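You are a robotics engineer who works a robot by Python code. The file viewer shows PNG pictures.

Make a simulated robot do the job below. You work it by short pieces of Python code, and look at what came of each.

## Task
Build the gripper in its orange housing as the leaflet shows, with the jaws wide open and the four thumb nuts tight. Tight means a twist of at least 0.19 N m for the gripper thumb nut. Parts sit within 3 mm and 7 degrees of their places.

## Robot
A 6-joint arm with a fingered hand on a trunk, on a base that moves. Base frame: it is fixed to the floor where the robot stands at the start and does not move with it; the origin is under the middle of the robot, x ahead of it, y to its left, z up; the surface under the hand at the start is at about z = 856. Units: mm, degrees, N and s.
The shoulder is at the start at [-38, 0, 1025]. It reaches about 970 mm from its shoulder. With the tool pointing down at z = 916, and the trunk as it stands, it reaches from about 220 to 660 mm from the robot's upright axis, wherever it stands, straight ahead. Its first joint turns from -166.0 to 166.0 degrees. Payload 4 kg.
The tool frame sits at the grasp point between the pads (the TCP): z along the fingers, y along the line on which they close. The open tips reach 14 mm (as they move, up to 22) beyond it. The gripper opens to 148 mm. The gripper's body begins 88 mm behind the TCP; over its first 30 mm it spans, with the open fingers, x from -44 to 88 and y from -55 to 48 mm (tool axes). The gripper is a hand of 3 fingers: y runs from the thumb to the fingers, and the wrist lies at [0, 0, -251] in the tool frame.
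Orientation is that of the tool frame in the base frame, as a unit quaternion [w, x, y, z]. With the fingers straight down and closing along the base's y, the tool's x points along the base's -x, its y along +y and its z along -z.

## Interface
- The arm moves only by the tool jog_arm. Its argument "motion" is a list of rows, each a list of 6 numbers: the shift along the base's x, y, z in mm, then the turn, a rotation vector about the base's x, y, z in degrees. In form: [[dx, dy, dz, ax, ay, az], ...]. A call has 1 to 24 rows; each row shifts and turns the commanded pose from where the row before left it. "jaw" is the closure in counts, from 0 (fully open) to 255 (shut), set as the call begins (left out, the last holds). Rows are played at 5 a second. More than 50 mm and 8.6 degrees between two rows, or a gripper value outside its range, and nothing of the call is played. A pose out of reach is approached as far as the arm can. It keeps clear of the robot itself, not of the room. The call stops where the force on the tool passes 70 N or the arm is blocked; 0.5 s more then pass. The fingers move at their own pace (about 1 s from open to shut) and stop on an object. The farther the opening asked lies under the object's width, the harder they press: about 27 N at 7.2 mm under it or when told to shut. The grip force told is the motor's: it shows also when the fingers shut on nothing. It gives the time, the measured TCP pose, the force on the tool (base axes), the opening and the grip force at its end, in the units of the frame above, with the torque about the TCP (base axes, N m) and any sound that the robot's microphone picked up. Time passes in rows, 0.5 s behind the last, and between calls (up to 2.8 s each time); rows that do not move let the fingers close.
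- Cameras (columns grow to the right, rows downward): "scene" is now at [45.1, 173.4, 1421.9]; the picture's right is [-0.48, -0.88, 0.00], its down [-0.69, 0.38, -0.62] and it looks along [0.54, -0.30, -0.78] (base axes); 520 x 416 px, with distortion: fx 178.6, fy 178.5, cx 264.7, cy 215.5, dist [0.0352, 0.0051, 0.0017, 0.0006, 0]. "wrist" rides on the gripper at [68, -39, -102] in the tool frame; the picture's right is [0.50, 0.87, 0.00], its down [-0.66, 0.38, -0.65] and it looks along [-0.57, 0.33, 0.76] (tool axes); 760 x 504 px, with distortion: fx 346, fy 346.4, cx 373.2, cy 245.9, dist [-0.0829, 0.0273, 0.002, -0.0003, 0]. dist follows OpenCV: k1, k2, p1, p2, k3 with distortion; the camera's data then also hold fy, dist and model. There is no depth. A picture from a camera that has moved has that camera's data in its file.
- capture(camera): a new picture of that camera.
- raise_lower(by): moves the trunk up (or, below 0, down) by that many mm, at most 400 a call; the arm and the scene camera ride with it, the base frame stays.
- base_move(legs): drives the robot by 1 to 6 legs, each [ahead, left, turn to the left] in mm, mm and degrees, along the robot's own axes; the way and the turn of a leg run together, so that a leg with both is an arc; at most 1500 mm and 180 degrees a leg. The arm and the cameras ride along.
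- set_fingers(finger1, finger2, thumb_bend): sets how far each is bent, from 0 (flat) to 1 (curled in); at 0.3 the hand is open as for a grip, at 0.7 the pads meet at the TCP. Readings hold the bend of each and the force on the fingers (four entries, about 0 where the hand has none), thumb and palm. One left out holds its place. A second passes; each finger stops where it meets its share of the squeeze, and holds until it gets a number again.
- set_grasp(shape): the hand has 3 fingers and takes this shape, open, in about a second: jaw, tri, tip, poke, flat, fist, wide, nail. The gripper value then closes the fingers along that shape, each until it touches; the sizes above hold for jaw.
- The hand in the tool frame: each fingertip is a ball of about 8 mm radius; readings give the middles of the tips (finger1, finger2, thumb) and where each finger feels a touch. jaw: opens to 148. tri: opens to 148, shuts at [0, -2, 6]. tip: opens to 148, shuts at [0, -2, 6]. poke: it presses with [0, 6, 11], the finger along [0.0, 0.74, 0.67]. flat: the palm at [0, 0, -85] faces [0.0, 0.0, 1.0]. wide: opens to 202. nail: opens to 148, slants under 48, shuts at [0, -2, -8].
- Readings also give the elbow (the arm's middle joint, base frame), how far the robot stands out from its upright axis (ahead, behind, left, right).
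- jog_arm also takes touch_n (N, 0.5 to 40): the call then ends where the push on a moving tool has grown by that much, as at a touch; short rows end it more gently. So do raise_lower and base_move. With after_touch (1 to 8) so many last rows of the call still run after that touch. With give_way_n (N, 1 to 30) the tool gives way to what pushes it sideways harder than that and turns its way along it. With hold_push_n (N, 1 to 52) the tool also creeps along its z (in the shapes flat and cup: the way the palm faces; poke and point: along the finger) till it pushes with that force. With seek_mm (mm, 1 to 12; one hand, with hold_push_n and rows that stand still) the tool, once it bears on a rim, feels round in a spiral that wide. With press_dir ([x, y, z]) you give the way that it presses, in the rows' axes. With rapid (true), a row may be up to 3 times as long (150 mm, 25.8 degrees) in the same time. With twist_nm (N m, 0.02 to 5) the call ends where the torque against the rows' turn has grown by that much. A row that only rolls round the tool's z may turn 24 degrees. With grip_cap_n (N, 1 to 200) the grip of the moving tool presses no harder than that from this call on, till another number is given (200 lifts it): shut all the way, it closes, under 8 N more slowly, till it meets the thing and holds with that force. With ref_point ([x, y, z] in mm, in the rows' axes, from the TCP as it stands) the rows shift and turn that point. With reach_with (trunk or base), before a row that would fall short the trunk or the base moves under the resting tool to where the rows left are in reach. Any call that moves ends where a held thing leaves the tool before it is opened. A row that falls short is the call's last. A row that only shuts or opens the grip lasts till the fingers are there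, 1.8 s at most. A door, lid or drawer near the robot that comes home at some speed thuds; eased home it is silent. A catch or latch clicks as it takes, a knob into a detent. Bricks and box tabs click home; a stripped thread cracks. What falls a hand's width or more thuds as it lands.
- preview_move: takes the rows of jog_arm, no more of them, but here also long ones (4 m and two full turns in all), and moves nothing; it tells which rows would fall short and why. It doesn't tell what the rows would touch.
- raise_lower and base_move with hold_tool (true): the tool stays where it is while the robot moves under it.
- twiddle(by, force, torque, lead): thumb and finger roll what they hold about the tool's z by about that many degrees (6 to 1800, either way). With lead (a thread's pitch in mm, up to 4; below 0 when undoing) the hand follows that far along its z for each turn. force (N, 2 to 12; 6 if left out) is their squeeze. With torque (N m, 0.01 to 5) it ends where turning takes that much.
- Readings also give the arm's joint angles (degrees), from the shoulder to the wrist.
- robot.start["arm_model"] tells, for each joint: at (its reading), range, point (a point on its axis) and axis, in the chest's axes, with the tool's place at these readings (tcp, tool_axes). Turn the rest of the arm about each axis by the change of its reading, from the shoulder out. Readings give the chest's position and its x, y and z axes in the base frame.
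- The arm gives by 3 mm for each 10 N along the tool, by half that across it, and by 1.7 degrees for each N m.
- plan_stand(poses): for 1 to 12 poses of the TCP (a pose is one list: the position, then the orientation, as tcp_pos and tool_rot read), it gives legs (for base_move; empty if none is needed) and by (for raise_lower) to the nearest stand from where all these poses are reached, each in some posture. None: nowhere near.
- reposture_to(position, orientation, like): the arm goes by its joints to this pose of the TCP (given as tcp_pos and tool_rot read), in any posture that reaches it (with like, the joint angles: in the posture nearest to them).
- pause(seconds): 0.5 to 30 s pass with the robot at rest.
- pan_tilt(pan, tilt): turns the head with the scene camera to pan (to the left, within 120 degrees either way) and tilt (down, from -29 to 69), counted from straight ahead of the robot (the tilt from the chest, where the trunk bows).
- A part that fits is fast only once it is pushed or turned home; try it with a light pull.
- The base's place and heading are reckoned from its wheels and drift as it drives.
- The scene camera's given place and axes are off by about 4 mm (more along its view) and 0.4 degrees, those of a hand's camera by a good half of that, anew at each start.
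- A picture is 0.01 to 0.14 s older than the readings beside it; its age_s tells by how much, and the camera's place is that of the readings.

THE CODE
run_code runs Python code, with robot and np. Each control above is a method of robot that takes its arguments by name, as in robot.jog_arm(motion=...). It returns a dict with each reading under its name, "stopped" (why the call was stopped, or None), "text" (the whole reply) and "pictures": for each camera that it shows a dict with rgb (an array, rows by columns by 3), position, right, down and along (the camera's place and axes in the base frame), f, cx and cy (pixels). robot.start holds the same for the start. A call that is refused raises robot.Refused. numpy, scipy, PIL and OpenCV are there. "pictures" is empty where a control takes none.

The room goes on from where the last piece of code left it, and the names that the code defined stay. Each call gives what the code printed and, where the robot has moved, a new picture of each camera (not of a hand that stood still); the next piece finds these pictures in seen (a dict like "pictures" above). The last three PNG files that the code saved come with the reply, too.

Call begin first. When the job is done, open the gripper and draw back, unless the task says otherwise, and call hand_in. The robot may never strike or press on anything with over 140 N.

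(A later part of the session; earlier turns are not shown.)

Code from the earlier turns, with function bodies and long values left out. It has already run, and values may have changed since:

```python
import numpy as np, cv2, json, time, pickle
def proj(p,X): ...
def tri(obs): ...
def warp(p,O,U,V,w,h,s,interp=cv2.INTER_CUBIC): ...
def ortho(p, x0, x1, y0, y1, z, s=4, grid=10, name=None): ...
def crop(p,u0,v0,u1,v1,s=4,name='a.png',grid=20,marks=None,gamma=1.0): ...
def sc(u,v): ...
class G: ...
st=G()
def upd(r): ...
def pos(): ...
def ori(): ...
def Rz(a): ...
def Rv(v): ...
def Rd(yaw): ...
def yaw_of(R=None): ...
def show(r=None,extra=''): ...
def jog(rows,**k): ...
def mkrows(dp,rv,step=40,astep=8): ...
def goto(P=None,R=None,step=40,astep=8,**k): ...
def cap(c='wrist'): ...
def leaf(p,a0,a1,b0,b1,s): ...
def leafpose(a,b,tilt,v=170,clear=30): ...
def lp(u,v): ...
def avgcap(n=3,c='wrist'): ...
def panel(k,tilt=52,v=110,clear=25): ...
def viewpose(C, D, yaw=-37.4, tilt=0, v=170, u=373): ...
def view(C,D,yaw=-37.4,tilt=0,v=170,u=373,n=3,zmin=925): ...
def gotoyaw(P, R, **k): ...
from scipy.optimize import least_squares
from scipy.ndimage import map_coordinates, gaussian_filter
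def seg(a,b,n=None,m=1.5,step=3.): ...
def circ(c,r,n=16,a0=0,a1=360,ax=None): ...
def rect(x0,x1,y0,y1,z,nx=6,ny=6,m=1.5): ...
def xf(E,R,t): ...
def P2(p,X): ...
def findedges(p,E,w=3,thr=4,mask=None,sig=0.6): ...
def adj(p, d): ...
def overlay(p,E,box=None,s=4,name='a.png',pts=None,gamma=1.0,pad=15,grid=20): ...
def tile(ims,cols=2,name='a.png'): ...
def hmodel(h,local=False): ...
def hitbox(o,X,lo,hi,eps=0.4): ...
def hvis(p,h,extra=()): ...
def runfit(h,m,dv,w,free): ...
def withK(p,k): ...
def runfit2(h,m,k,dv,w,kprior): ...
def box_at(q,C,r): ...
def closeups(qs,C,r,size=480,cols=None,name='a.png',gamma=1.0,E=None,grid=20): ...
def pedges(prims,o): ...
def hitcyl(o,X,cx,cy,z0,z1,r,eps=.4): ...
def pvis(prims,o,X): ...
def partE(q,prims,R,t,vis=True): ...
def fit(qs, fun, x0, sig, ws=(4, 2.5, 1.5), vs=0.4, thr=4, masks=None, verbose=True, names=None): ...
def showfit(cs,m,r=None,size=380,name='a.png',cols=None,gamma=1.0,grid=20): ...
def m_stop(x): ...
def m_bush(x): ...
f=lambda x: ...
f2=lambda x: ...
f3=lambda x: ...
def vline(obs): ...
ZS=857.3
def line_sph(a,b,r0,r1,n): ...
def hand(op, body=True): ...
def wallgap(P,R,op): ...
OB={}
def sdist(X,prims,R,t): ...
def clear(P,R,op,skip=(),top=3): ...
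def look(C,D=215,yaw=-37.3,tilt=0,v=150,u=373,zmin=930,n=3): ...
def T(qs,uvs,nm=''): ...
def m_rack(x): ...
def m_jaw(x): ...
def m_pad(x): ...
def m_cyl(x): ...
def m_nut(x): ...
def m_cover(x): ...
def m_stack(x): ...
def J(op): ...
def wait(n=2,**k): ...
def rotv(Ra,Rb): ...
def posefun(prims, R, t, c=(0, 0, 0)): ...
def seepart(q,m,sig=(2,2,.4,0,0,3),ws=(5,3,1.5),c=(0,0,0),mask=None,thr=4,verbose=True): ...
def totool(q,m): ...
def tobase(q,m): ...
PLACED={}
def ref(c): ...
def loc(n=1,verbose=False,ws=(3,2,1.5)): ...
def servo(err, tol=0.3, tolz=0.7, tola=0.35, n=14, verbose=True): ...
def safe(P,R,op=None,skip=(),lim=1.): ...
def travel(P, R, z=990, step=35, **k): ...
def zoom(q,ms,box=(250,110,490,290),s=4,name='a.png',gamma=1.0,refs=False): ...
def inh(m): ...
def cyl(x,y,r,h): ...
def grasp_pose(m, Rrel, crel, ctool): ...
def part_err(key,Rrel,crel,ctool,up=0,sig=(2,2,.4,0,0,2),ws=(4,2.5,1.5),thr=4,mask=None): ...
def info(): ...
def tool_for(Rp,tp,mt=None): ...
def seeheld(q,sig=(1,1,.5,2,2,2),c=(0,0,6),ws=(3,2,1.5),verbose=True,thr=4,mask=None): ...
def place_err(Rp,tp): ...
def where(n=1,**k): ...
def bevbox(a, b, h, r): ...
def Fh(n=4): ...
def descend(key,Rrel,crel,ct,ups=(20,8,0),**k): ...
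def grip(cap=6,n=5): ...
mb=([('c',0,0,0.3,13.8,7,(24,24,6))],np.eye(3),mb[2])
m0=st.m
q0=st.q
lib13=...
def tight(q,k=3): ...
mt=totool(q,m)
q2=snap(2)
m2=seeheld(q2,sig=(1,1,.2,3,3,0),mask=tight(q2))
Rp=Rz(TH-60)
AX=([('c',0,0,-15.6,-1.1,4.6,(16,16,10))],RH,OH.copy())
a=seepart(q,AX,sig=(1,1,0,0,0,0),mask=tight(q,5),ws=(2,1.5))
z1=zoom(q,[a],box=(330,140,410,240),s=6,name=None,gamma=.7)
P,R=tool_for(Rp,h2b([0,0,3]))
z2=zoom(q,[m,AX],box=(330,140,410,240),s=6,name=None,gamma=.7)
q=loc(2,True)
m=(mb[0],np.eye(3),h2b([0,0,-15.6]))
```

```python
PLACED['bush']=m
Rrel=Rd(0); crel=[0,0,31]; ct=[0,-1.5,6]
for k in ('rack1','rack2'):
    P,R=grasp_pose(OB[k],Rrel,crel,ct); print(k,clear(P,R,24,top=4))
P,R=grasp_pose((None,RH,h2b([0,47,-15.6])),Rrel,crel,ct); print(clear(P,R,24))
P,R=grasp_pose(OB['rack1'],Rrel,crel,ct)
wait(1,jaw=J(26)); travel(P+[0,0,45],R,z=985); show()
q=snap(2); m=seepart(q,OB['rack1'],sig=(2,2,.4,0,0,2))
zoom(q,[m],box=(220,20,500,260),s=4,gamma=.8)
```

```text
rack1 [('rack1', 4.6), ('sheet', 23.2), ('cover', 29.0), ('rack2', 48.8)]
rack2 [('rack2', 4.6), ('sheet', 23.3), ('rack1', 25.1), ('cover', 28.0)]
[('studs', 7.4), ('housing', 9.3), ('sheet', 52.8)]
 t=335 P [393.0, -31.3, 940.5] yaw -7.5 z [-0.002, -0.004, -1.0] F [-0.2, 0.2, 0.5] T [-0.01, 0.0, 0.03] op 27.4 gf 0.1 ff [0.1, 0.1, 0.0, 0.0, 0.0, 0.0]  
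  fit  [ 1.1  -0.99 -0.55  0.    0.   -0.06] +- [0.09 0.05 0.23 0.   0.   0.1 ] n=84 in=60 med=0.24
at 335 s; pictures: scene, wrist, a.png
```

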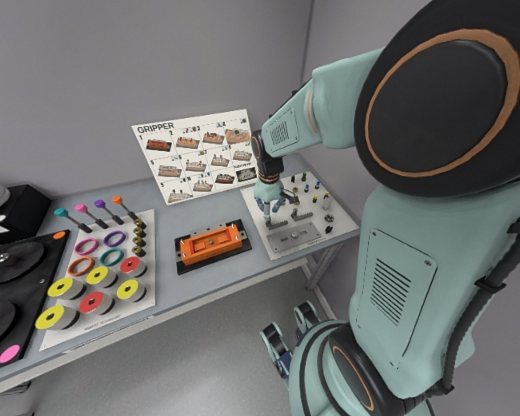

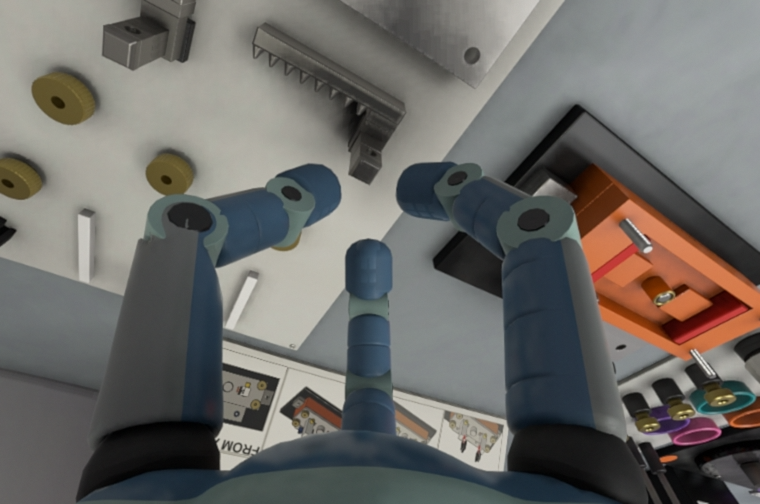

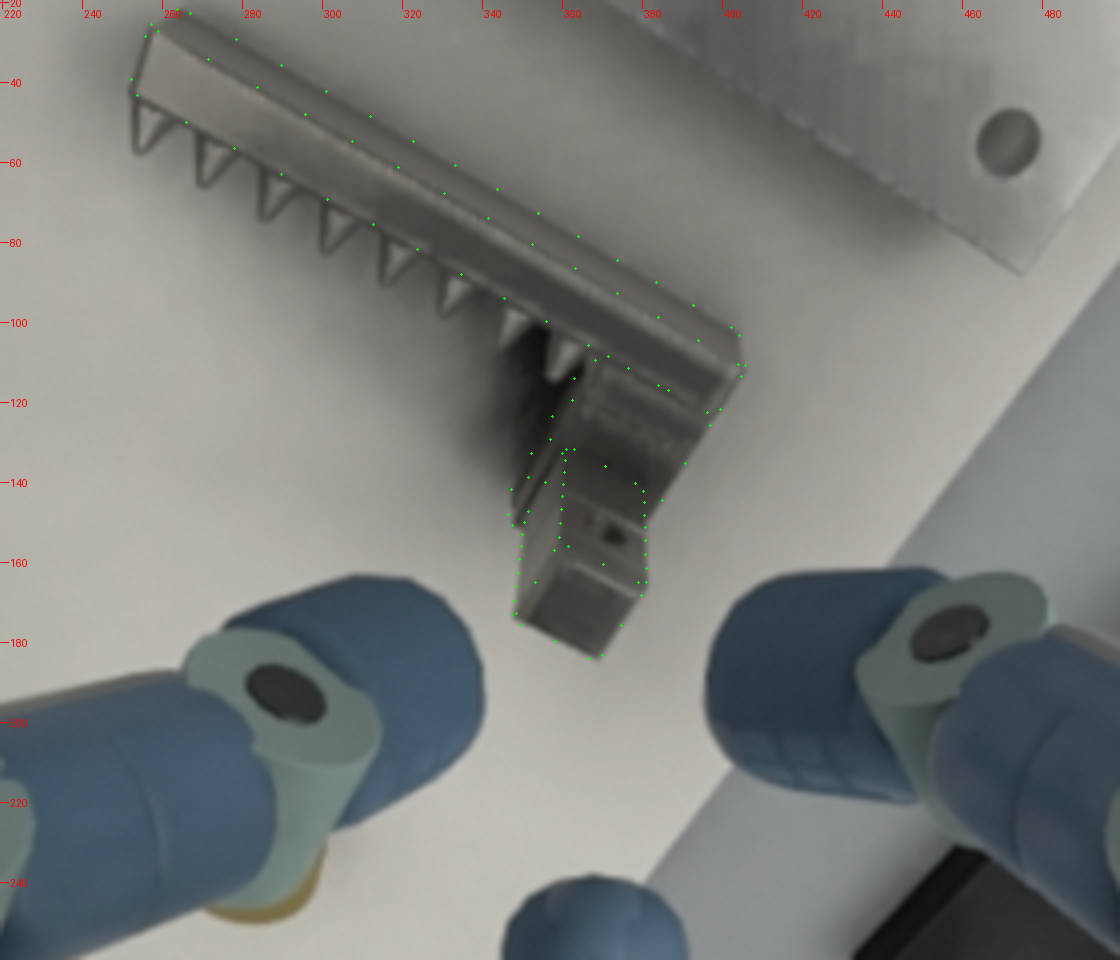

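```python
crel=[0,0,29]
descend('rack1',Rrel,crel,ct,ups=(25,10,0)); m0=st.m; q0=st.q; print(totool(st.q,m0)[2]); F0=Fh(8)
grip(12)
q=snap(2); m=seepart(q,m0,sig=(2,2,.3,2,2,4),c=(0,0,29),mask=tight(q,5)); mt=totool(q,m); print(mt[2],inh(m))
st.held=mt; RK=OB.pop('rack1')
jog([[0,0,2]]*3+[[0,0,6]]*3); show(); info(); print('weight',Fh(12)-F0)
q2=snap(2); m2=seeheld(q2,sig=(1,1,.4,6,6,3),c=(0,0,29),mask=tight(q2,5),ws=(8,5,3,1.5)); print(st.held[2],inh(m2))
tile([zoom(qq,[mm],box=(240,40,440,260),s=3.5,name=None,gamma=.7) for qq,mm in ((q,m),(q2,m2))],2)
```

```text
servo [0.25] left [-0.23 -0.08 -0.4   0.18 -0.09  0.06]
[ 0.18 -1.49 35.4 ]
 t=343 P [394.3, -32.7, 892.4] yaw -7.3 z [-0.002, -0.004, -1.0] F [-0.9, -0.8, 0.2] T [0.01, 0.01, 0.02] op 10.2 gf 8.2 ff [9.1, 8.6, 0.1, 0.0, 2.9, 0.0]  
   tips [[10.7, 4.8, 5.4], [-11.7, 5.4, 4.6], [-0.8, -9.8, 6.1]] touch [[4.4, 4.5, 4.7], [-6.7, 4.8, 5.1], [0.5, -4.0, 3.9]] op 10.2 gf 8.2 ff [9.1, 8.6, 0.1, 0.0, 2.9, 0.0] F [0.16, -0.16, 0.18]
  fit  [ 2.46  0.03  0.15  1.05  1.41 -0.93] +- [0.17 0.49 0.29 1.41 0.26 0.52] n=33 in=25 med=0.12
[-1.39 -0.64 34.73] h [  22.52 -217.55  -45.04] yaw -0.88 tilt [ 1.52 -0.88]
 t=345 P [395.1, -33.2, 915.3] yaw -7.3 z [-0.0, -0.002, -1.0] F [-0.6, 0.1, -2.1] T [0.04, -0.04, -0.03] op 11.1 gf 11.9 ff [12.5, 11.9, 0.0, 0.0, 3.6, 0.0]  
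   tips [[10.8, 5.7, 5.7], [-12.3, 7.1, 4.9], [-0.1, -9.8, 3.4]] touch [[5.5, 5.9, 5.9], [-7.2, 7.2, 5.7], [-0.5, -2.4, 3.0]] op 11.1 gf 11.9 ff [12.5, 11.9, 0.0, 0.0, 3.6, 0.0] F [-0.6, 0.1, -2.1]
weight [ 0.25 -0.13 -1.38]
  fit  [-1.47  1.06 -0.1  -1.91 -4.67  0.93] +- [0.21 0.13 0.38 0.35 0.38 0.19] n=20 in=11 med=0.32
[-2.26 -0.43 34.79] h [  23.12 -217.68  -22.1 ] yaw 0.04 tilt [-3.36  0.42]
at 348 s; pictures: scene, wrist, a.png
```

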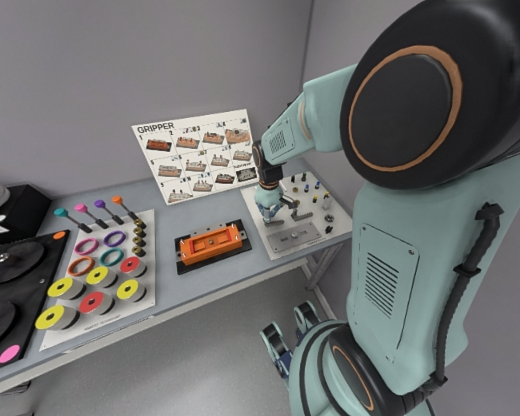

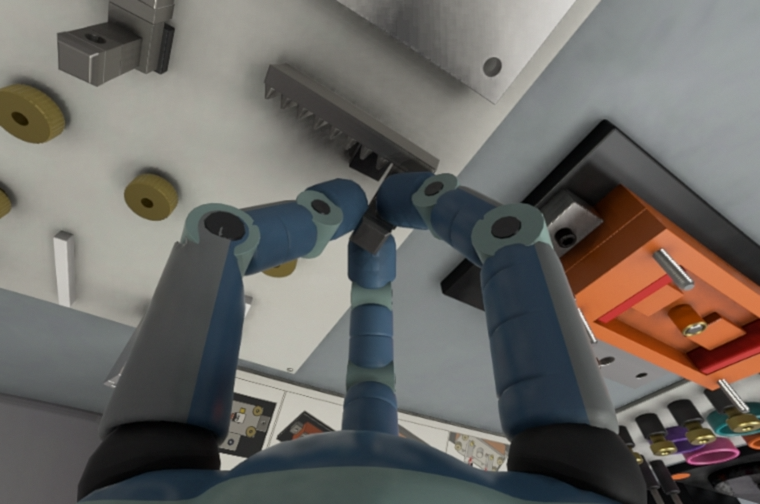

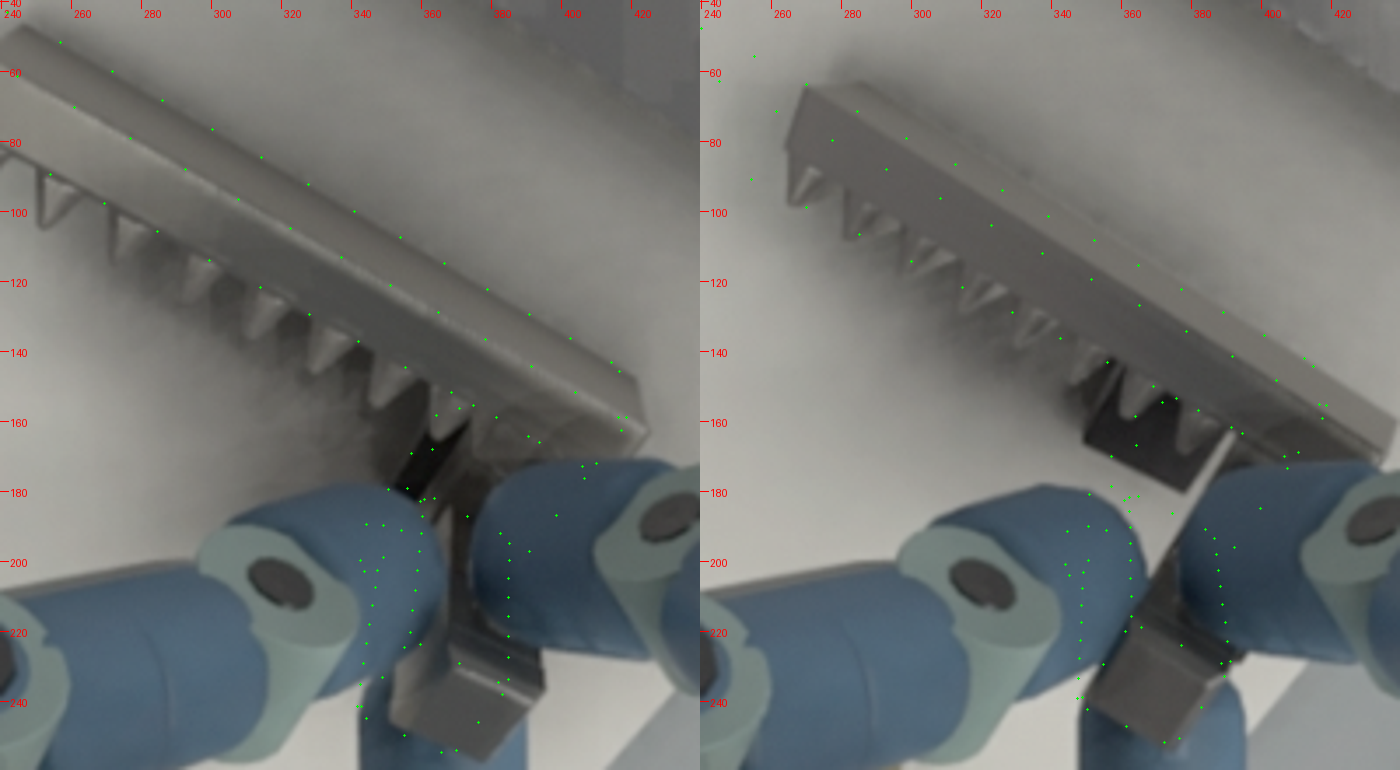

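```python
best=None
for a in (10,15,20,25):
    f=posefun(*tobase(q2,mt),c=(0,0,29)); m_=f(np.r_[0,3,0,RH[:,0]*a]); print(a); m_=seepart(q2,m_,sig=(2,2,.5,5,5,3),c=(0,0,29),mask=tight(q2,5),ws=(6,4,2.5,1.5)); print(inh(m_),(m_[2]+m_[1]@np.array([-22,-70,0]))[2]-ZS)
    if a==15: best=m_
z1=zoom(q2,[best],box=(240,40,440,260),s=3.5,name=None,gamma=.7)
for i in range(8):
    r=jog([[0,0,-1.5]]*2); F=Fh(3)-F0; print(round(pos()[2]-ZS,1),F,st.r['finger forces'])
    if F[2]>2.5: break
q3=snap(2); tile([z1,zoom(q3,[RK],box=(220,40,440,260),s=3.5,name=None,gamma=.7)])
```

```text
10
  fit  [-0.58  2.23 -0.08  6.21 -5.48  2.36] +- [0.21 0.13 0.4  0.22 0.26 0.12] n=42 in=34 med=0.13
h [  22.99 -204.38  -20.72] yaw 2.14 tilt [ -2.4  -17.46] 2.2916199726685136
15
  fit  [-0.42  2.32 -0.35  1.36 -4.84  2.15] +- [0.17 0.1  0.31 0.18 0.25 0.13] n=41 in=36 med=0.11
h [  23.08 -204.22  -20.97] yaw 2.13 tilt [ -2.29 -17.56] 1.9488921683708895
20
  fit  [-0.56  1.83 -0.11 -2.74 -4.3   2.23] +- [0.18 0.15 0.31 0.28 0.31 0.15] n=43 in=30 med=0.17
h [  22.89 -204.31  -20.61] yaw 2.40 tilt [ -2.08 -18.37] 1.3649873341266812
25
  fit  [-0.57  2.11 -0.28 -3.68 -5.06  3.22] +- [0.22 0.16 0.41 0.35 0.29 0.15] n=41 in=31 med=0.14
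h [  22.89 -202.06  -20.02] yaw 3.84 tilt [ -2.16 -22.27] -3.0024153551272548
56.2 [ 0.27 -0.15 -1.27] [12.9, 12.6, 0.1, 0.1, 2.4, 0.1]
52.4 [ 0.23  0.25 -1.33] [12.8, 12.5, 0.1, 0.0, 2.0, 0.0]
50.3 [ 0.38  0.14 -0.91] [12.8, 12.5, 0.0, 0.1, 1.7, 0.0]
46.6 [ 0.09 -0.25 -0.73] [12.8, 12.5, 0.0, 0.0, 1.8, 0.0]
44.8 [ 0.14  0.07 -1.1 ] [12.7, 12.6, 0.0, 0.0, 1.8, 0.1]
41.5 [1.01 0.37 2.02] [12.9, 13.4, 0.0, 0.0, 1.9, 0.0]
37.8 [-0.58 -0.38 -0.94] [13.1, 12.6, 0.1, 0.1, 2.1, 0.0]
35.0 [-0.28  0.03 -0.84] [13.4, 13.1, 0.0, 0.1, 1.9, 0.0]
at 364 s; pictures: scene, wrist, a.png
```

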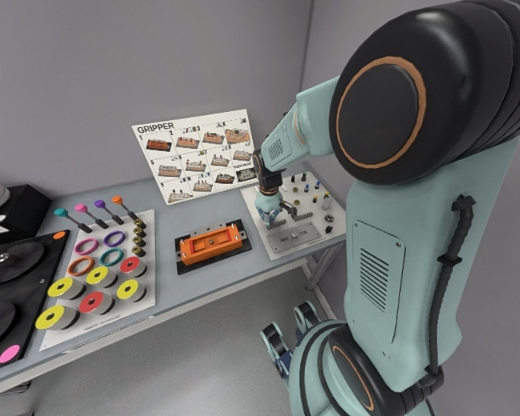

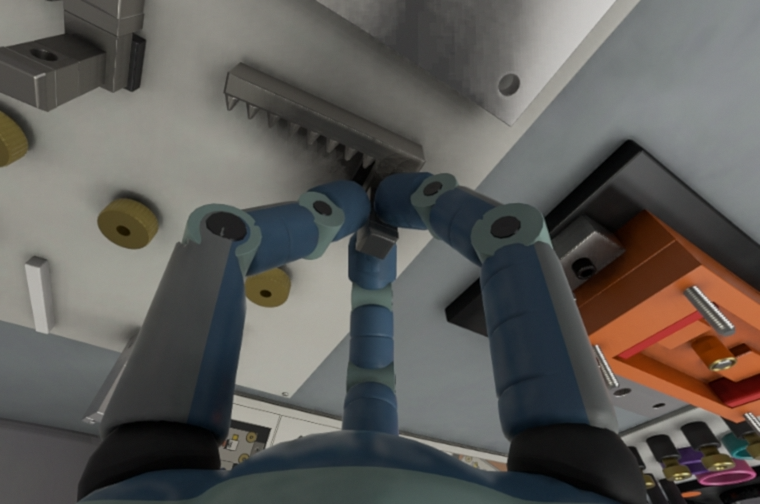

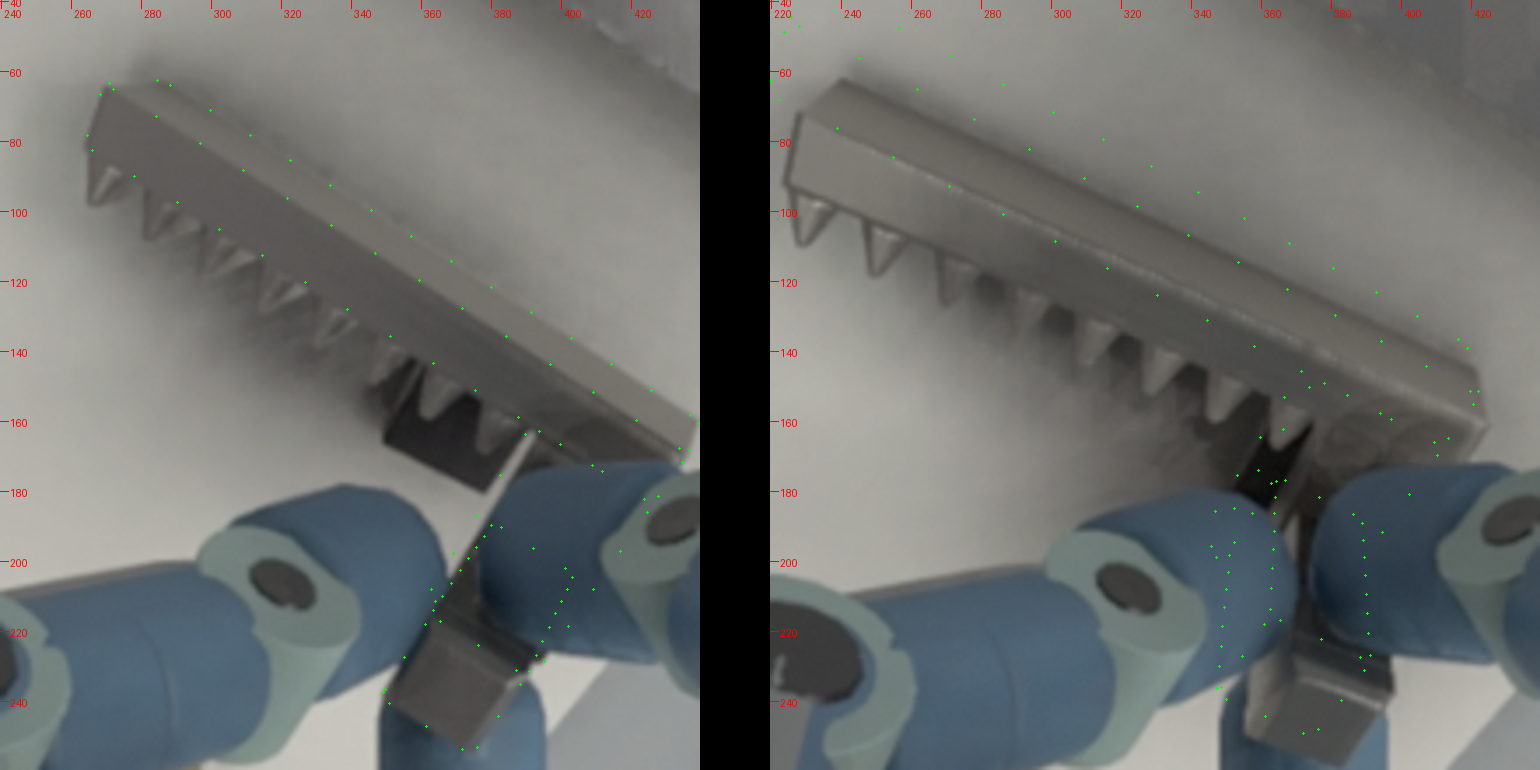

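```python
r=jog([[0,0,-.7]]*5,touch_n=1.5); print(Fh(4)-F0,pos()[2]-ZS)
wait(4,jaw=J(26)); st.held=None; show()
q=snap(2)
m_=posefun(*RK)(np.r_[1.5,3.5,0,0,0,7]); m=seepart(q,m_,sig=(3,3,.4,1,1,5),mask=tight(q,5),ws=(8,5,3,1.5)); print(inh(m))
zoom(q,[m],box=(210,40,450,270),s=4,gamma=.7)
```

```text
[-0.09 -0.55  0.5 ] 35.0
 t=368 P [393.7, -31.5, 892.3] yaw -7.3 z [-0.002, -0.004, -1.0] F [0.0, -0.5, 0.2] T [0.03, 0.0, 0.0] op 26.2 gf 0.0 ff [0.0, 0.0, 0.0, 0.0, 0.1, 0.0]  
  fit  [ 0.89  2.01  0.21 -1.09  1.73 -3.16] +- [0.09 0.09 0.22 0.27 0.28 0.16] n=60 in=49 med=0.20
h [  21.45 -212.18  -44.98] yaw 3.93 tilt [1.61 1.26]
at 368 s; pictures: scene, wrist, a.png
```

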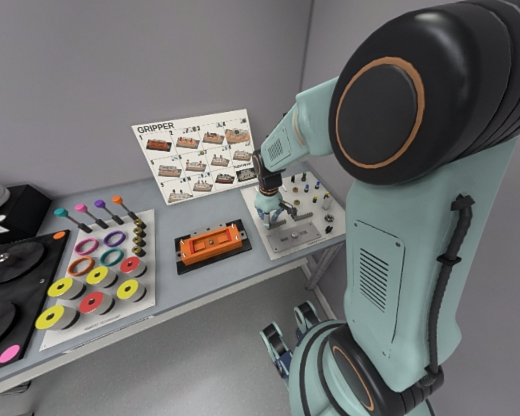

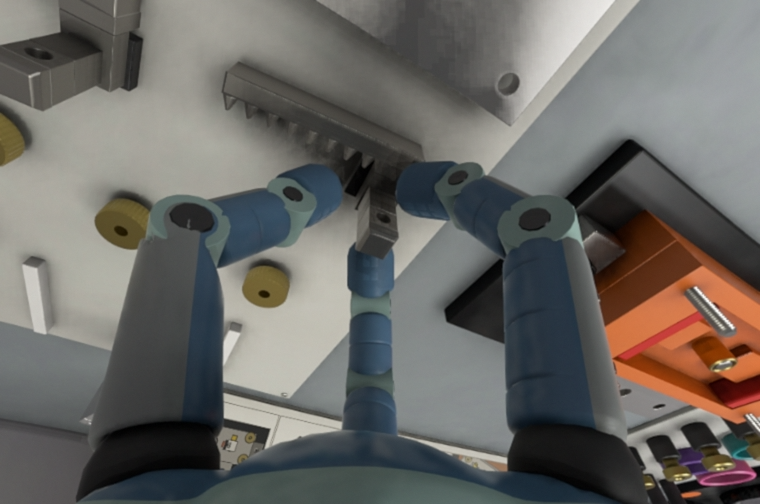

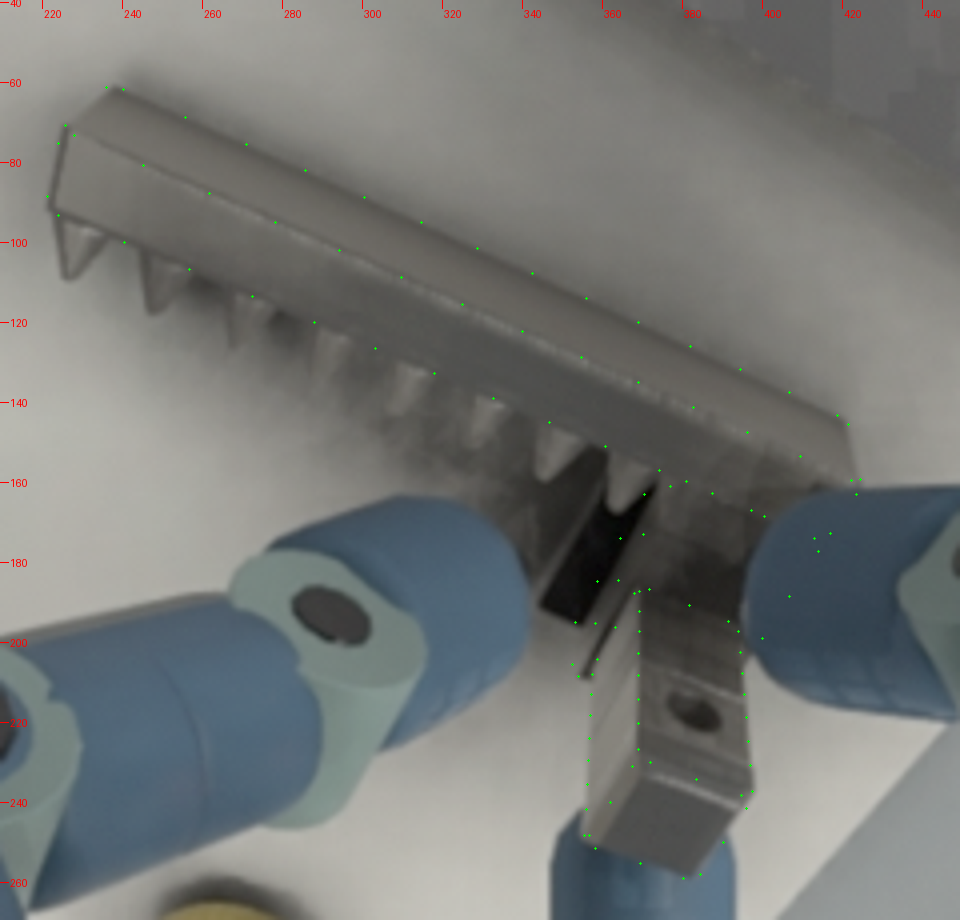

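```python
wait(4,jaw=J(38)); jog([[0,0,6]]*5); wait(1)
q=snap(2); m=seepart(q,(m[0],Rz(TH+3.9),np.r_[m[2][:2],ZS]),sig=(2,2,.3,0,0,2)); OB['rack1']=m; print(inh(m))
Rrel=Rd(-45); crel=[0,0,29]; ct=[0,.9,6]
P,R=grasp_pose(m,Rrel,crel,ct); print(clear(P,R,26)); goto(P+[0,0,30],R); wait(3,jaw=J(26))
descend('rack1',Rrel,crel,ct,ups=(25,10,0)); m0=st.m; q0=st.q; print(totool(st.q,m0)[2]); F0=Fh(6)
grip(7,3); grip(18,4)
q=snap(2); m=seepart(q,m0,sig=(2,2,.3,2,2,4),c=(0,0,29),mask=tight(q,5)); mt=totool(q,m); print(mt[2],inh(m))
st.held=mt; RK=OB.pop('rack1')
jog([[0,0,2]]*4); show(); info(); print('weight',Fh(6)-F0)
q2=snap(2); m2=seeheld(q2,sig=(1,1,.4,6,6,3),c=(0,0,29),mask=tight(q2,5),ws=(6,4,2.5,1.5)); print(st.held[2],inh(m2))
tile([zoom(qq,[mm],box=(200,90,440,270),s=3,name=None,gamma=.7) for qq,mm in ((q,m),(q2,m2))],2)
```

```text
fit  [ 1.   -0.06  0.21  0.    0.    0.49] +- [0.09 0.05 0.18 0.   0.   0.09] n=75 in=55 med=0.16
h [  22.45 -212.11  -45.18] yaw 4.39 tilt [0. 0.]
[('rack1', 5.6), ('sheet', 21.2), ('cover', 33.2)]
  servo [1.27, 0.33] left [ 0.17  0.28 -0.39 -0.32 -0.2  -0.01]
[-0.13  1.18 35.39]
 t=380 P [395.1, -30.2, 892.6] yaw -48.3 z [-0.005, 0.004, -1.0] F [-0.5, 0.3, -0.6] T [0.0, 0.03, -0.01] op 11.0 gf 6.6 ff [5.8, 5.6, 0.0, 0.0, 6.7, 0.0]  
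   tips [[11.5, 6.7, 6.0], [-11.8, 6.1, 6.4], [-0.3, -13.4, 6.5]] touch [[7.6, 2.7, 6.6], [-6.4, 1.4, 5.6], [0.8, -7.5, 5.9]] op 11.0 gf 6.6 ff [5.8, 5.6, 0.0, 0.0, 6.7, 0.0] F [-0.28, 0.45, -0.1]
 t=382 P [395.0, -30.2, 892.7] yaw -48.2 z [-0.005, 0.004, -1.0] F [0.0, 0.5, 0.6] T [0.03, -0.01, 0.01] op 11.2 gf 18.0 ff [15.4, 14.3, 0.0, 0.0, 18.0, 0.0]  
   tips [[11.0, 6.7, 4.9], [-10.0, 6.3, 3.7], [0.4, -12.9, 5.6]] touch [[8.3, 3.5, 5.3], [-5.9, 2.5, 4.3], [1.0, -7.9, 5.3]] op 11.2 gf 18.0 ff [15.4, 14.3, 0.0, 0.0, 18.0, 0.0] F [-0.39, -0.02, 0.3]
  fit  [ 1.13 -0.33 -0.03  0.24  1.9  -2.15] +- [0.17 0.08 0.25 0.22 0.39 0.14] n=42 in=35 med=0.15
[-0.4   1.27 35.14] h [  21.94 -213.23  -44.77] yaw 2.11 tilt [ 1.91 -0.03]
 t=383 P [395.0, -29.8, 900.1] yaw -48.2 z [-0.006, 0.007, -1.0] F [-0.6, 0.2, -1.3] T [0.0, -0.06, 0.0] op 10.9 gf 18.0 ff [13.4, 10.5, 0.0, 0.1, 14.7, 0.1]  
   tips [[11.0, 6.7, 4.9], [-10.6, 4.0, 4.8], [0.1, -13.0, 5.9]] touch [[8.5, 2.3, 6.5], [-6.3, 1.6, 4.4], [2.1, -7.8, 4.7]] op 10.9 gf 18.0 ff [13.4, 10.5, 0.0, 0.1, 14.7, 0.1] F [-0.6, 0.2, -1.3]
weight [-0.36 -0.22 -1.43]
  fit  [-0.4   0.36 -0.08  2.38 -6.68 -2.26] +- [0.25 0.13 0.38 0.37 0.58 0.16] n=22 in=12 med=0.36
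[-1.26  4.53 35.1 ] h [  25.4  -212.68  -36.98] yaw -0.13 tilt [-4.33 -2.78]
at 385 s; pictures: scene, wrist, a.png
```

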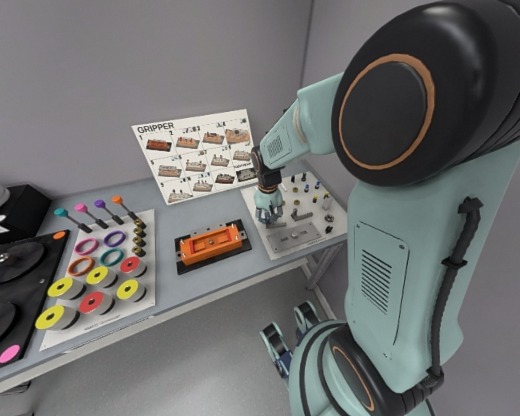

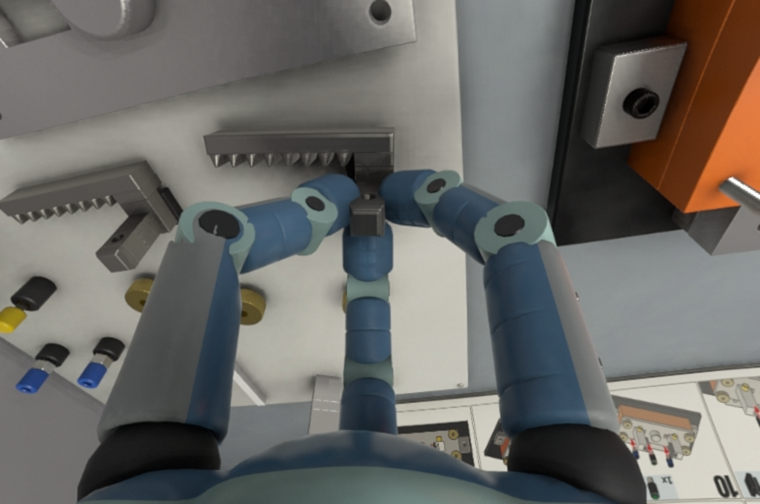

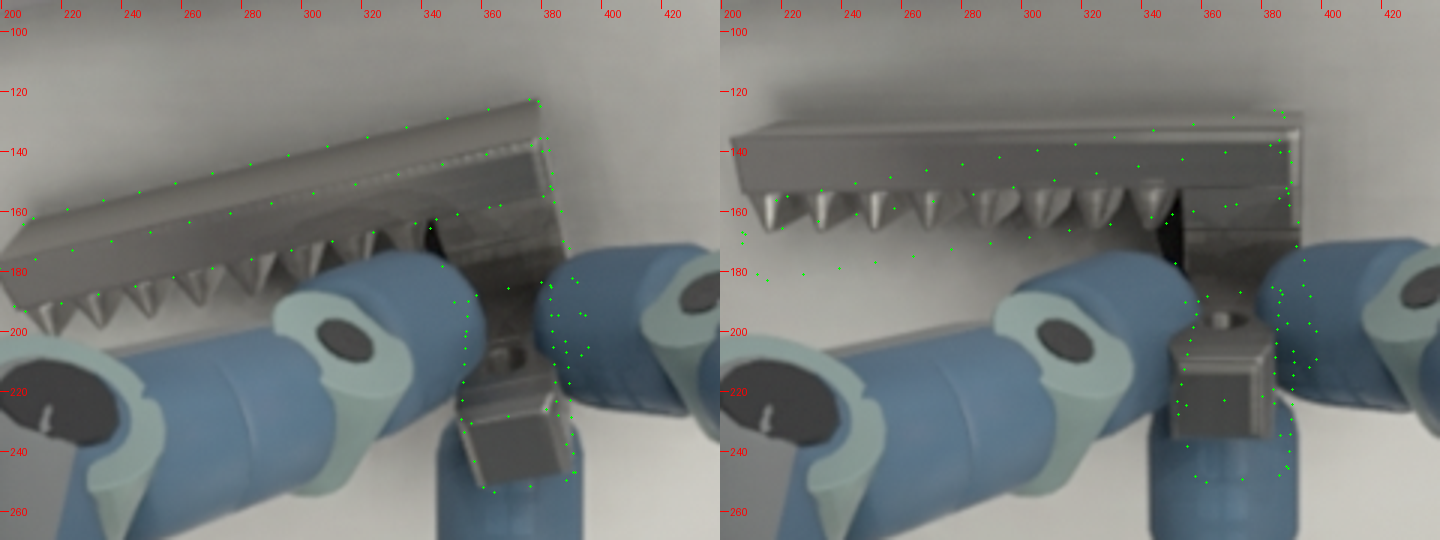

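```python
lib14=r'''
def kpfit(q,m,kps,c=(0,0,29),sig=(3,3,1,20,20,20)):
    f=posefun(*m,c=c); X=np.array([k[0] for k in kps],float); U=np.array([k[1] for k in kps],float)
    def res(x):
        _,R,t=f(x); return np.r_[(P2(q,X@R.T+t)-U).ravel()/.7,x/np.array(sig)]
    s=least_squares(res,np.zeros(6)); print('  kp',s.x,'err',np.abs(s.fun[:-6]).max().round(1)); return f(s.x)
'''
open('lib14.py','w').write(lib14); exec(lib14)
kps=[([-26,-69.6,14.6],(203,136)),([-26,-69.6,0.3],(220,130.5)),([-26,8.8,14.6],(392,133)),([-26,8.8,.3],(393,127)),([-19,-69.6,14.6],(207,154)),([5.5,-5.5,43.5],(351,235)),([5.5,5.5,43.5],(383,235))]
m2=kpfit(q2,tobase(q2,mt),kps); m2=seepart(q2,m2,sig=(1,1,.5,3,3,3),c=(0,0,29),mask=tight(q2,5),ws=(3,2,1.5)); print(inh(m2))
for p_ in ([-26,-70,0],[-26,9,0],[8,0,6]): print(p_,(m2[2]+m2[1]@np.array(p_))[2]-ZS)
wait(10); info(); q3=snap(2); m3=seepart(q3,m2,sig=(1,1,.5,3,3,3),c=(0,0,29),mask=tight(q3,5),ws=(3,2,1.5)); print(inh(m3))
zoom(q3,[m3],box=(190,100,440,270),s=4,gamma=.7)
```

```text
kp [ -5.51   0.47  -0.32  -0.01 -16.28 -11.43] err 1.2
  fit  [ 0.43  0.32  0.23 -1.52 -0.59 -1.4 ] +- [0.26 0.12 0.43 0.38 0.33 0.2 ] n=41 in=22 med=0.37
h [  25.99 -214.91  -36.12] yaw -10.62 tilt [-14.78   1.28]
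[-26, -70, 0] 0.7823615706050759
[-26, 9, 0] 2.8029005983210027
[8, 0, 6] 17.12857832650286
   tips [[12.8, 5.2, 5.1], [-6.1, 2.4, 3.9], [0.0, -13.1, 4.9]] touch [[10.1, 1.4, 5.0], [-1.9, 0.8, 4.7], [2.8, -7.8, 5.0]] op 11.5 gf 18.2 ff [20.9, 4.9, 0.1, 0.0, 20.4, 0.0] F [0.17, 0.14, -1.53]
  fit  [-0.34  0.28  0.14 -3.82 -1.73 -0.61] +- [0.26 0.16 0.4  0.27 0.5  0.31] n=21 in=12 med=0.31
h [  26.67 -216.5   -35.57] yaw -10.79 tilt [-16.86   4.87]
at 387 s; pictures: scene, wrist, a.png
```

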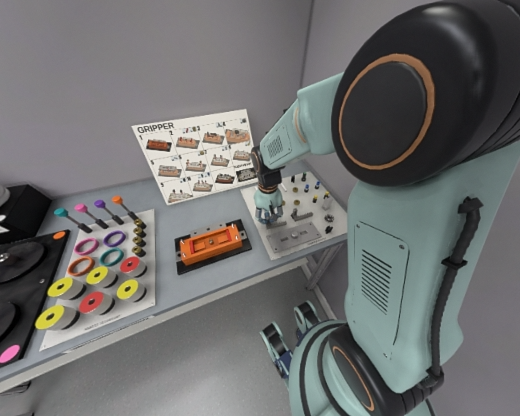

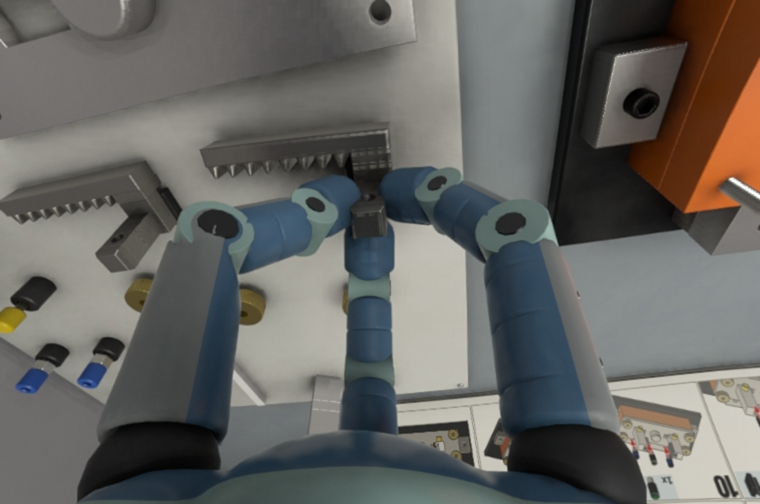

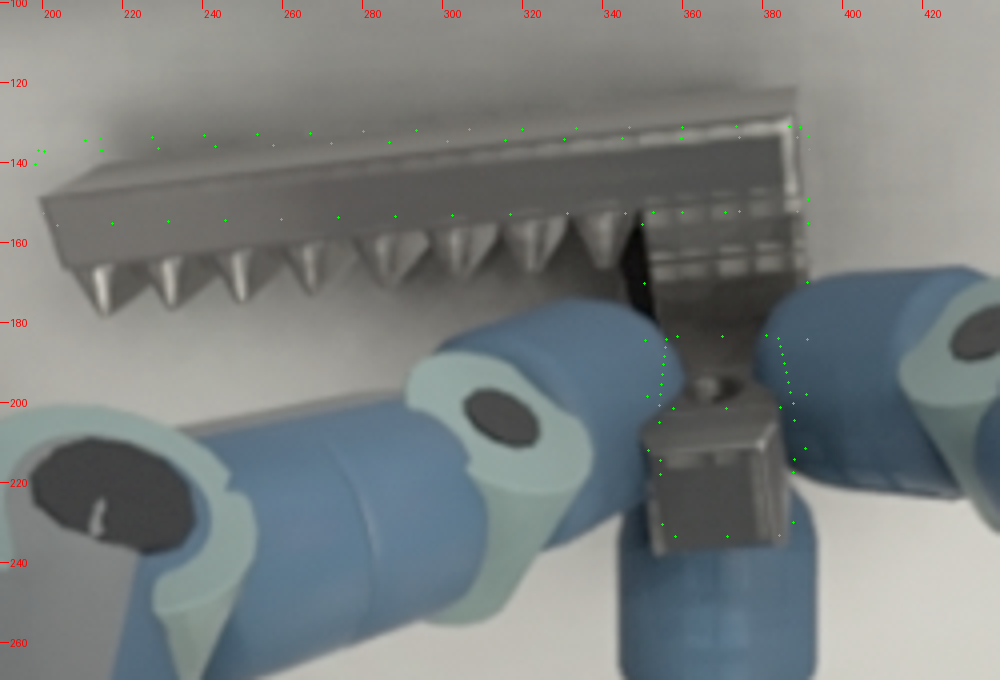

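```python
for i in range(9):
    r=jog([[0,0,-1.0]]); F=Fh(3)-F0; print(round(pos()[2]-ZS,1),F,st.r['finger forces'])
    if i==2: wait(3,grip_cap_n=6)
    if F[2]>1.0 and i>2: wait(4)
    if F[2]>4: break
qa=snap(2)
wait(4,jaw=J(34)); st.held=None; show()
q=snap(2); tile([zoom(qq,[],box=(180,90,440,270),s=3,name=None,gamma=.7) for qq in (qa,q)],2)
```

```text
41.9 [-0.08  0.11 -1.9 ] [21.3, 4.9, 0.0, 0.1, 20.9, 0.0]
41.4 [-0.08 -0.29 -1.86] [21.3, 4.8, 0.0, 0.1, 20.9, 0.2]
39.6 [ 0.04 -0.45 -1.12] [20.6, 4.7, 0.1, 0.0, 20.1, 0.0]
40.2 [-0.45 -0.1  -1.22] [6.4, 1.1, 0.0, 0.1, 6.7, 0.1]
38.9 [ 0.01  0.07 -0.74] [6.7, 1.2, 0.0, 0.1, 6.4, 0.0]
38.6 [ 0.86 -0.56  0.8 ] [6.8, 1.4, 0.0, 0.0, 7.0, 0.1]
37.1 [ 1.22 -0.64  1.08] [7.1, 1.5, 0.0, 0.0, 7.1, 0.1]
36.1 [ 1.16 -0.52  1.05] [6.5, 1.2, 0.0, 0.0, 6.7, 0.1]
35.0 [ 0.82 -0.19  1.27] [6.7, 1.2, 0.0, 0.1, 6.7, 0.0]
 t=405 P [395.4, -29.1, 891.8] yaw -48.2 z [-0.009, -0.0, -1.0] F [-0.3, -0.3, 1.2] T [-0.01, -0.03, 0.02] op 34.0 gf 0.0 ff [0.0, 0.0, 0.1, 0.0, 0.1, 0.0]
at 405 s; pictures: scene, wrist, a.png
```

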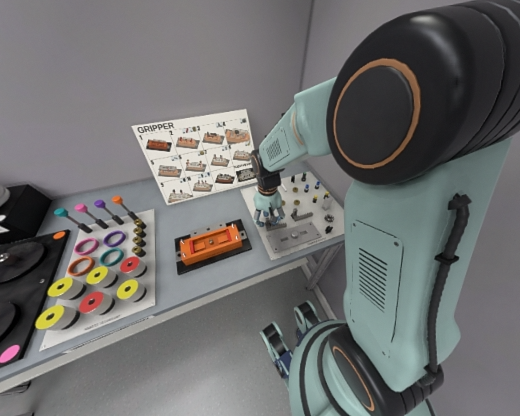

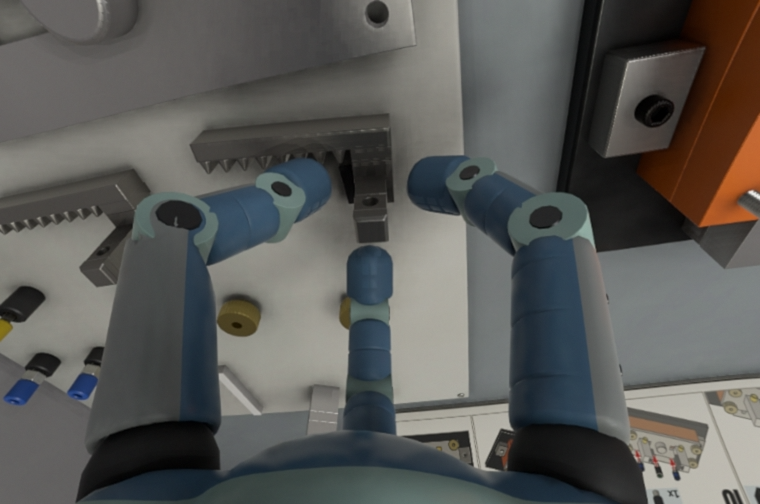

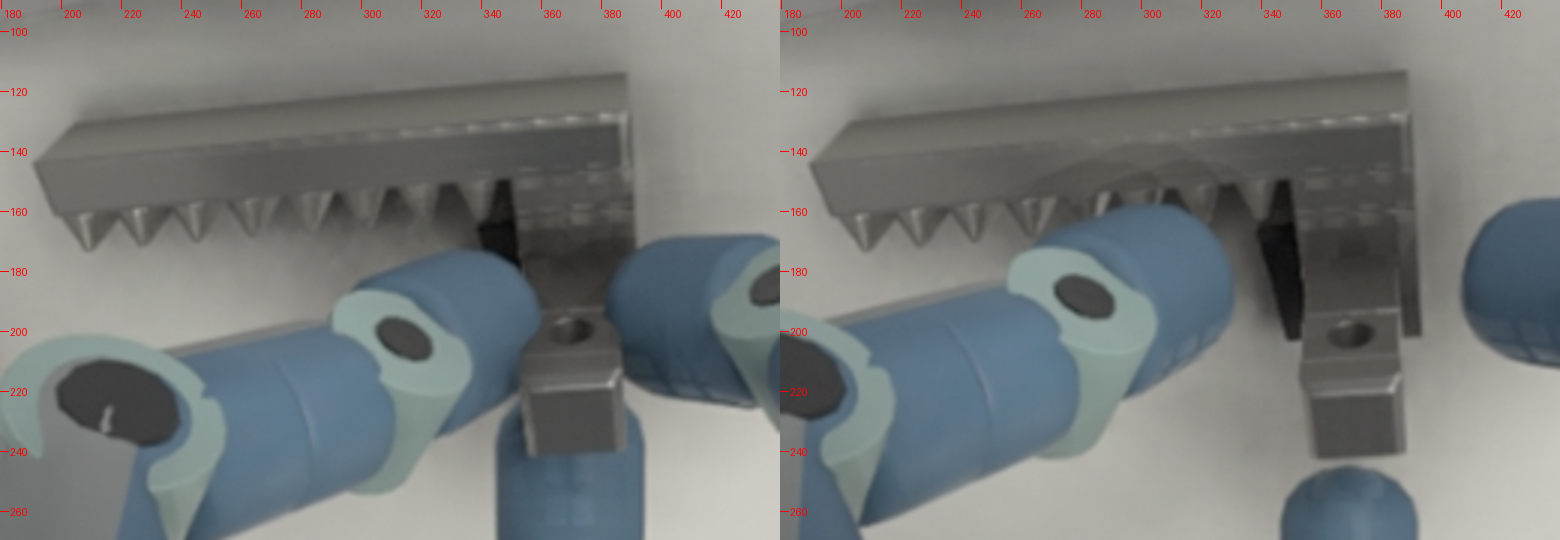

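```python
kps=[([-26,-69.6,14.6],(188,143)),([-26,-69.6,0.3],(203,130)),([-26,8.8,14.6],(388,128)),([-26,8.8,.3],(388,113.5)),([5.5,-5.5,43.5],(356,241.5)),([5.5,5.5,43.5],(387,240))]
m=kpfit(q,RK,kps,sig=(8,8,.3,.01,.01,20)); m=seepart(q,m,sig=(1,1,.3,0,0,2)); print(inh(m)); OB['rack1']=m
jog([[0,0,6]]*6); Rrel=Rd(0); P,R=grasp_pose(m,Rrel,crel,[0,-7.5,6]); goto(P+[0,0,35],R); wait(1)
for a,b in ((.62,.55),(.66,.55),(.68,.55),(.70,.55),(.75,.55),(.75,.6),(.70,.6)):
    r=upd(robot.set_fingers(finger1=a,finger2=a,thumb_bend=b)); wait(2); print(a,b,st.r['bend'],st.r['shape']); info()
```

```text
kp [ -4.67   0.23  -0.49  -0.    -0.   -10.89] err 2.4
  fit  [0.24 0.32 0.44 0.   0.   0.21] +- [0.09 0.05 0.16 0.   0.   0.08] n=73 in=49 med=0.28
h [  17.98 -212.13  -45.23] yaw -6.29 tilt [-0.  0.]
0.62 0.55 [0.62, 0.62, 0.54] fingers
   tips [[20.0, 10.0, 6.0], [-20.0, 11.7, 6.4], [0.4, -36.0, 4.7]] touch None op 36.2 gf 0.1 ff [0.0, 0.1, 0.1, 0.0, 0.0, 0.0] F [-0.11, 0.06, -0.25]
0.66 0.55 [0.66, 0.66, 0.54] fingers
   tips [[12.9, 8.4, 6.3], [-13.0, 7.0, 5.9], [0.4, -36.0, 4.7]] touch None op 30.1 gf 0.0 ff [0.0, 0.1, 0.1, 0.0, 0.0, 0.0] F [-0.18, 0.18, -0.02]
0.68 0.55 [0.68, 0.68, 0.54] fingers
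   tips [[10.3, 5.7, 6.1], [-9.0, 5.7, 6.3], [0.4, -36.0, 4.7]] touch None op 27.8 gf 0.0 ff [0.0, 0.0, 0.0, 0.0, 0.0, 0.0] F [0.13, -0.06, -0.15]
0.7 0.55 [0.69, 0.7, 0.54] fingers
   tips [[6.9, 4.3, 6.4], [-8.1, 3.5, 6.4], [0.4, -36.0, 4.7]] touch None op 25.6 gf 0.0 ff [0.0, 0.0, 0.1, 0.1, 0.0, 0.0] F [-0.19, -0.09, -0.24]
0.75 0.55 [0.7, 0.71, 0.54] fingers
   tips [[8.2, 3.7, 5.7], [-5.2, 2.4, 4.5], [0.4, -36.0, 4.7]] touch None op 23.9 gf 0.0 ff [0.1, 0.0, 0.0, 0.1, 0.0, 0.1] F [0.05, -0.25, 0.22]
0.75 0.6 [0.7, 0.71, 0.6] fingers
   tips [[8.2, 3.7, 5.7], [-5.2, 2.4, 4.5], [1.1, -27.5, 6.9]] touch None op 15.4 gf 0.1 ff [0.0, 0.0, 0.1, 0.0, 0.0, 0.0] F [0.3, 0.26, -0.51]
0.7 0.6 [0.7, 0.7, 0.6] fingers
   tips [[7.8, 4.2, 5.7], [-6.8, 3.4, 5.4], [1.1, -27.5, 6.9]] touch None op 16.5 gf 0.0 ff [0.1, 0.0, 0.1, 0.1, 0.0, 0.0] F [0.12, 0.56, 0.2]
at 419 s; pictures: scene, wrist
```

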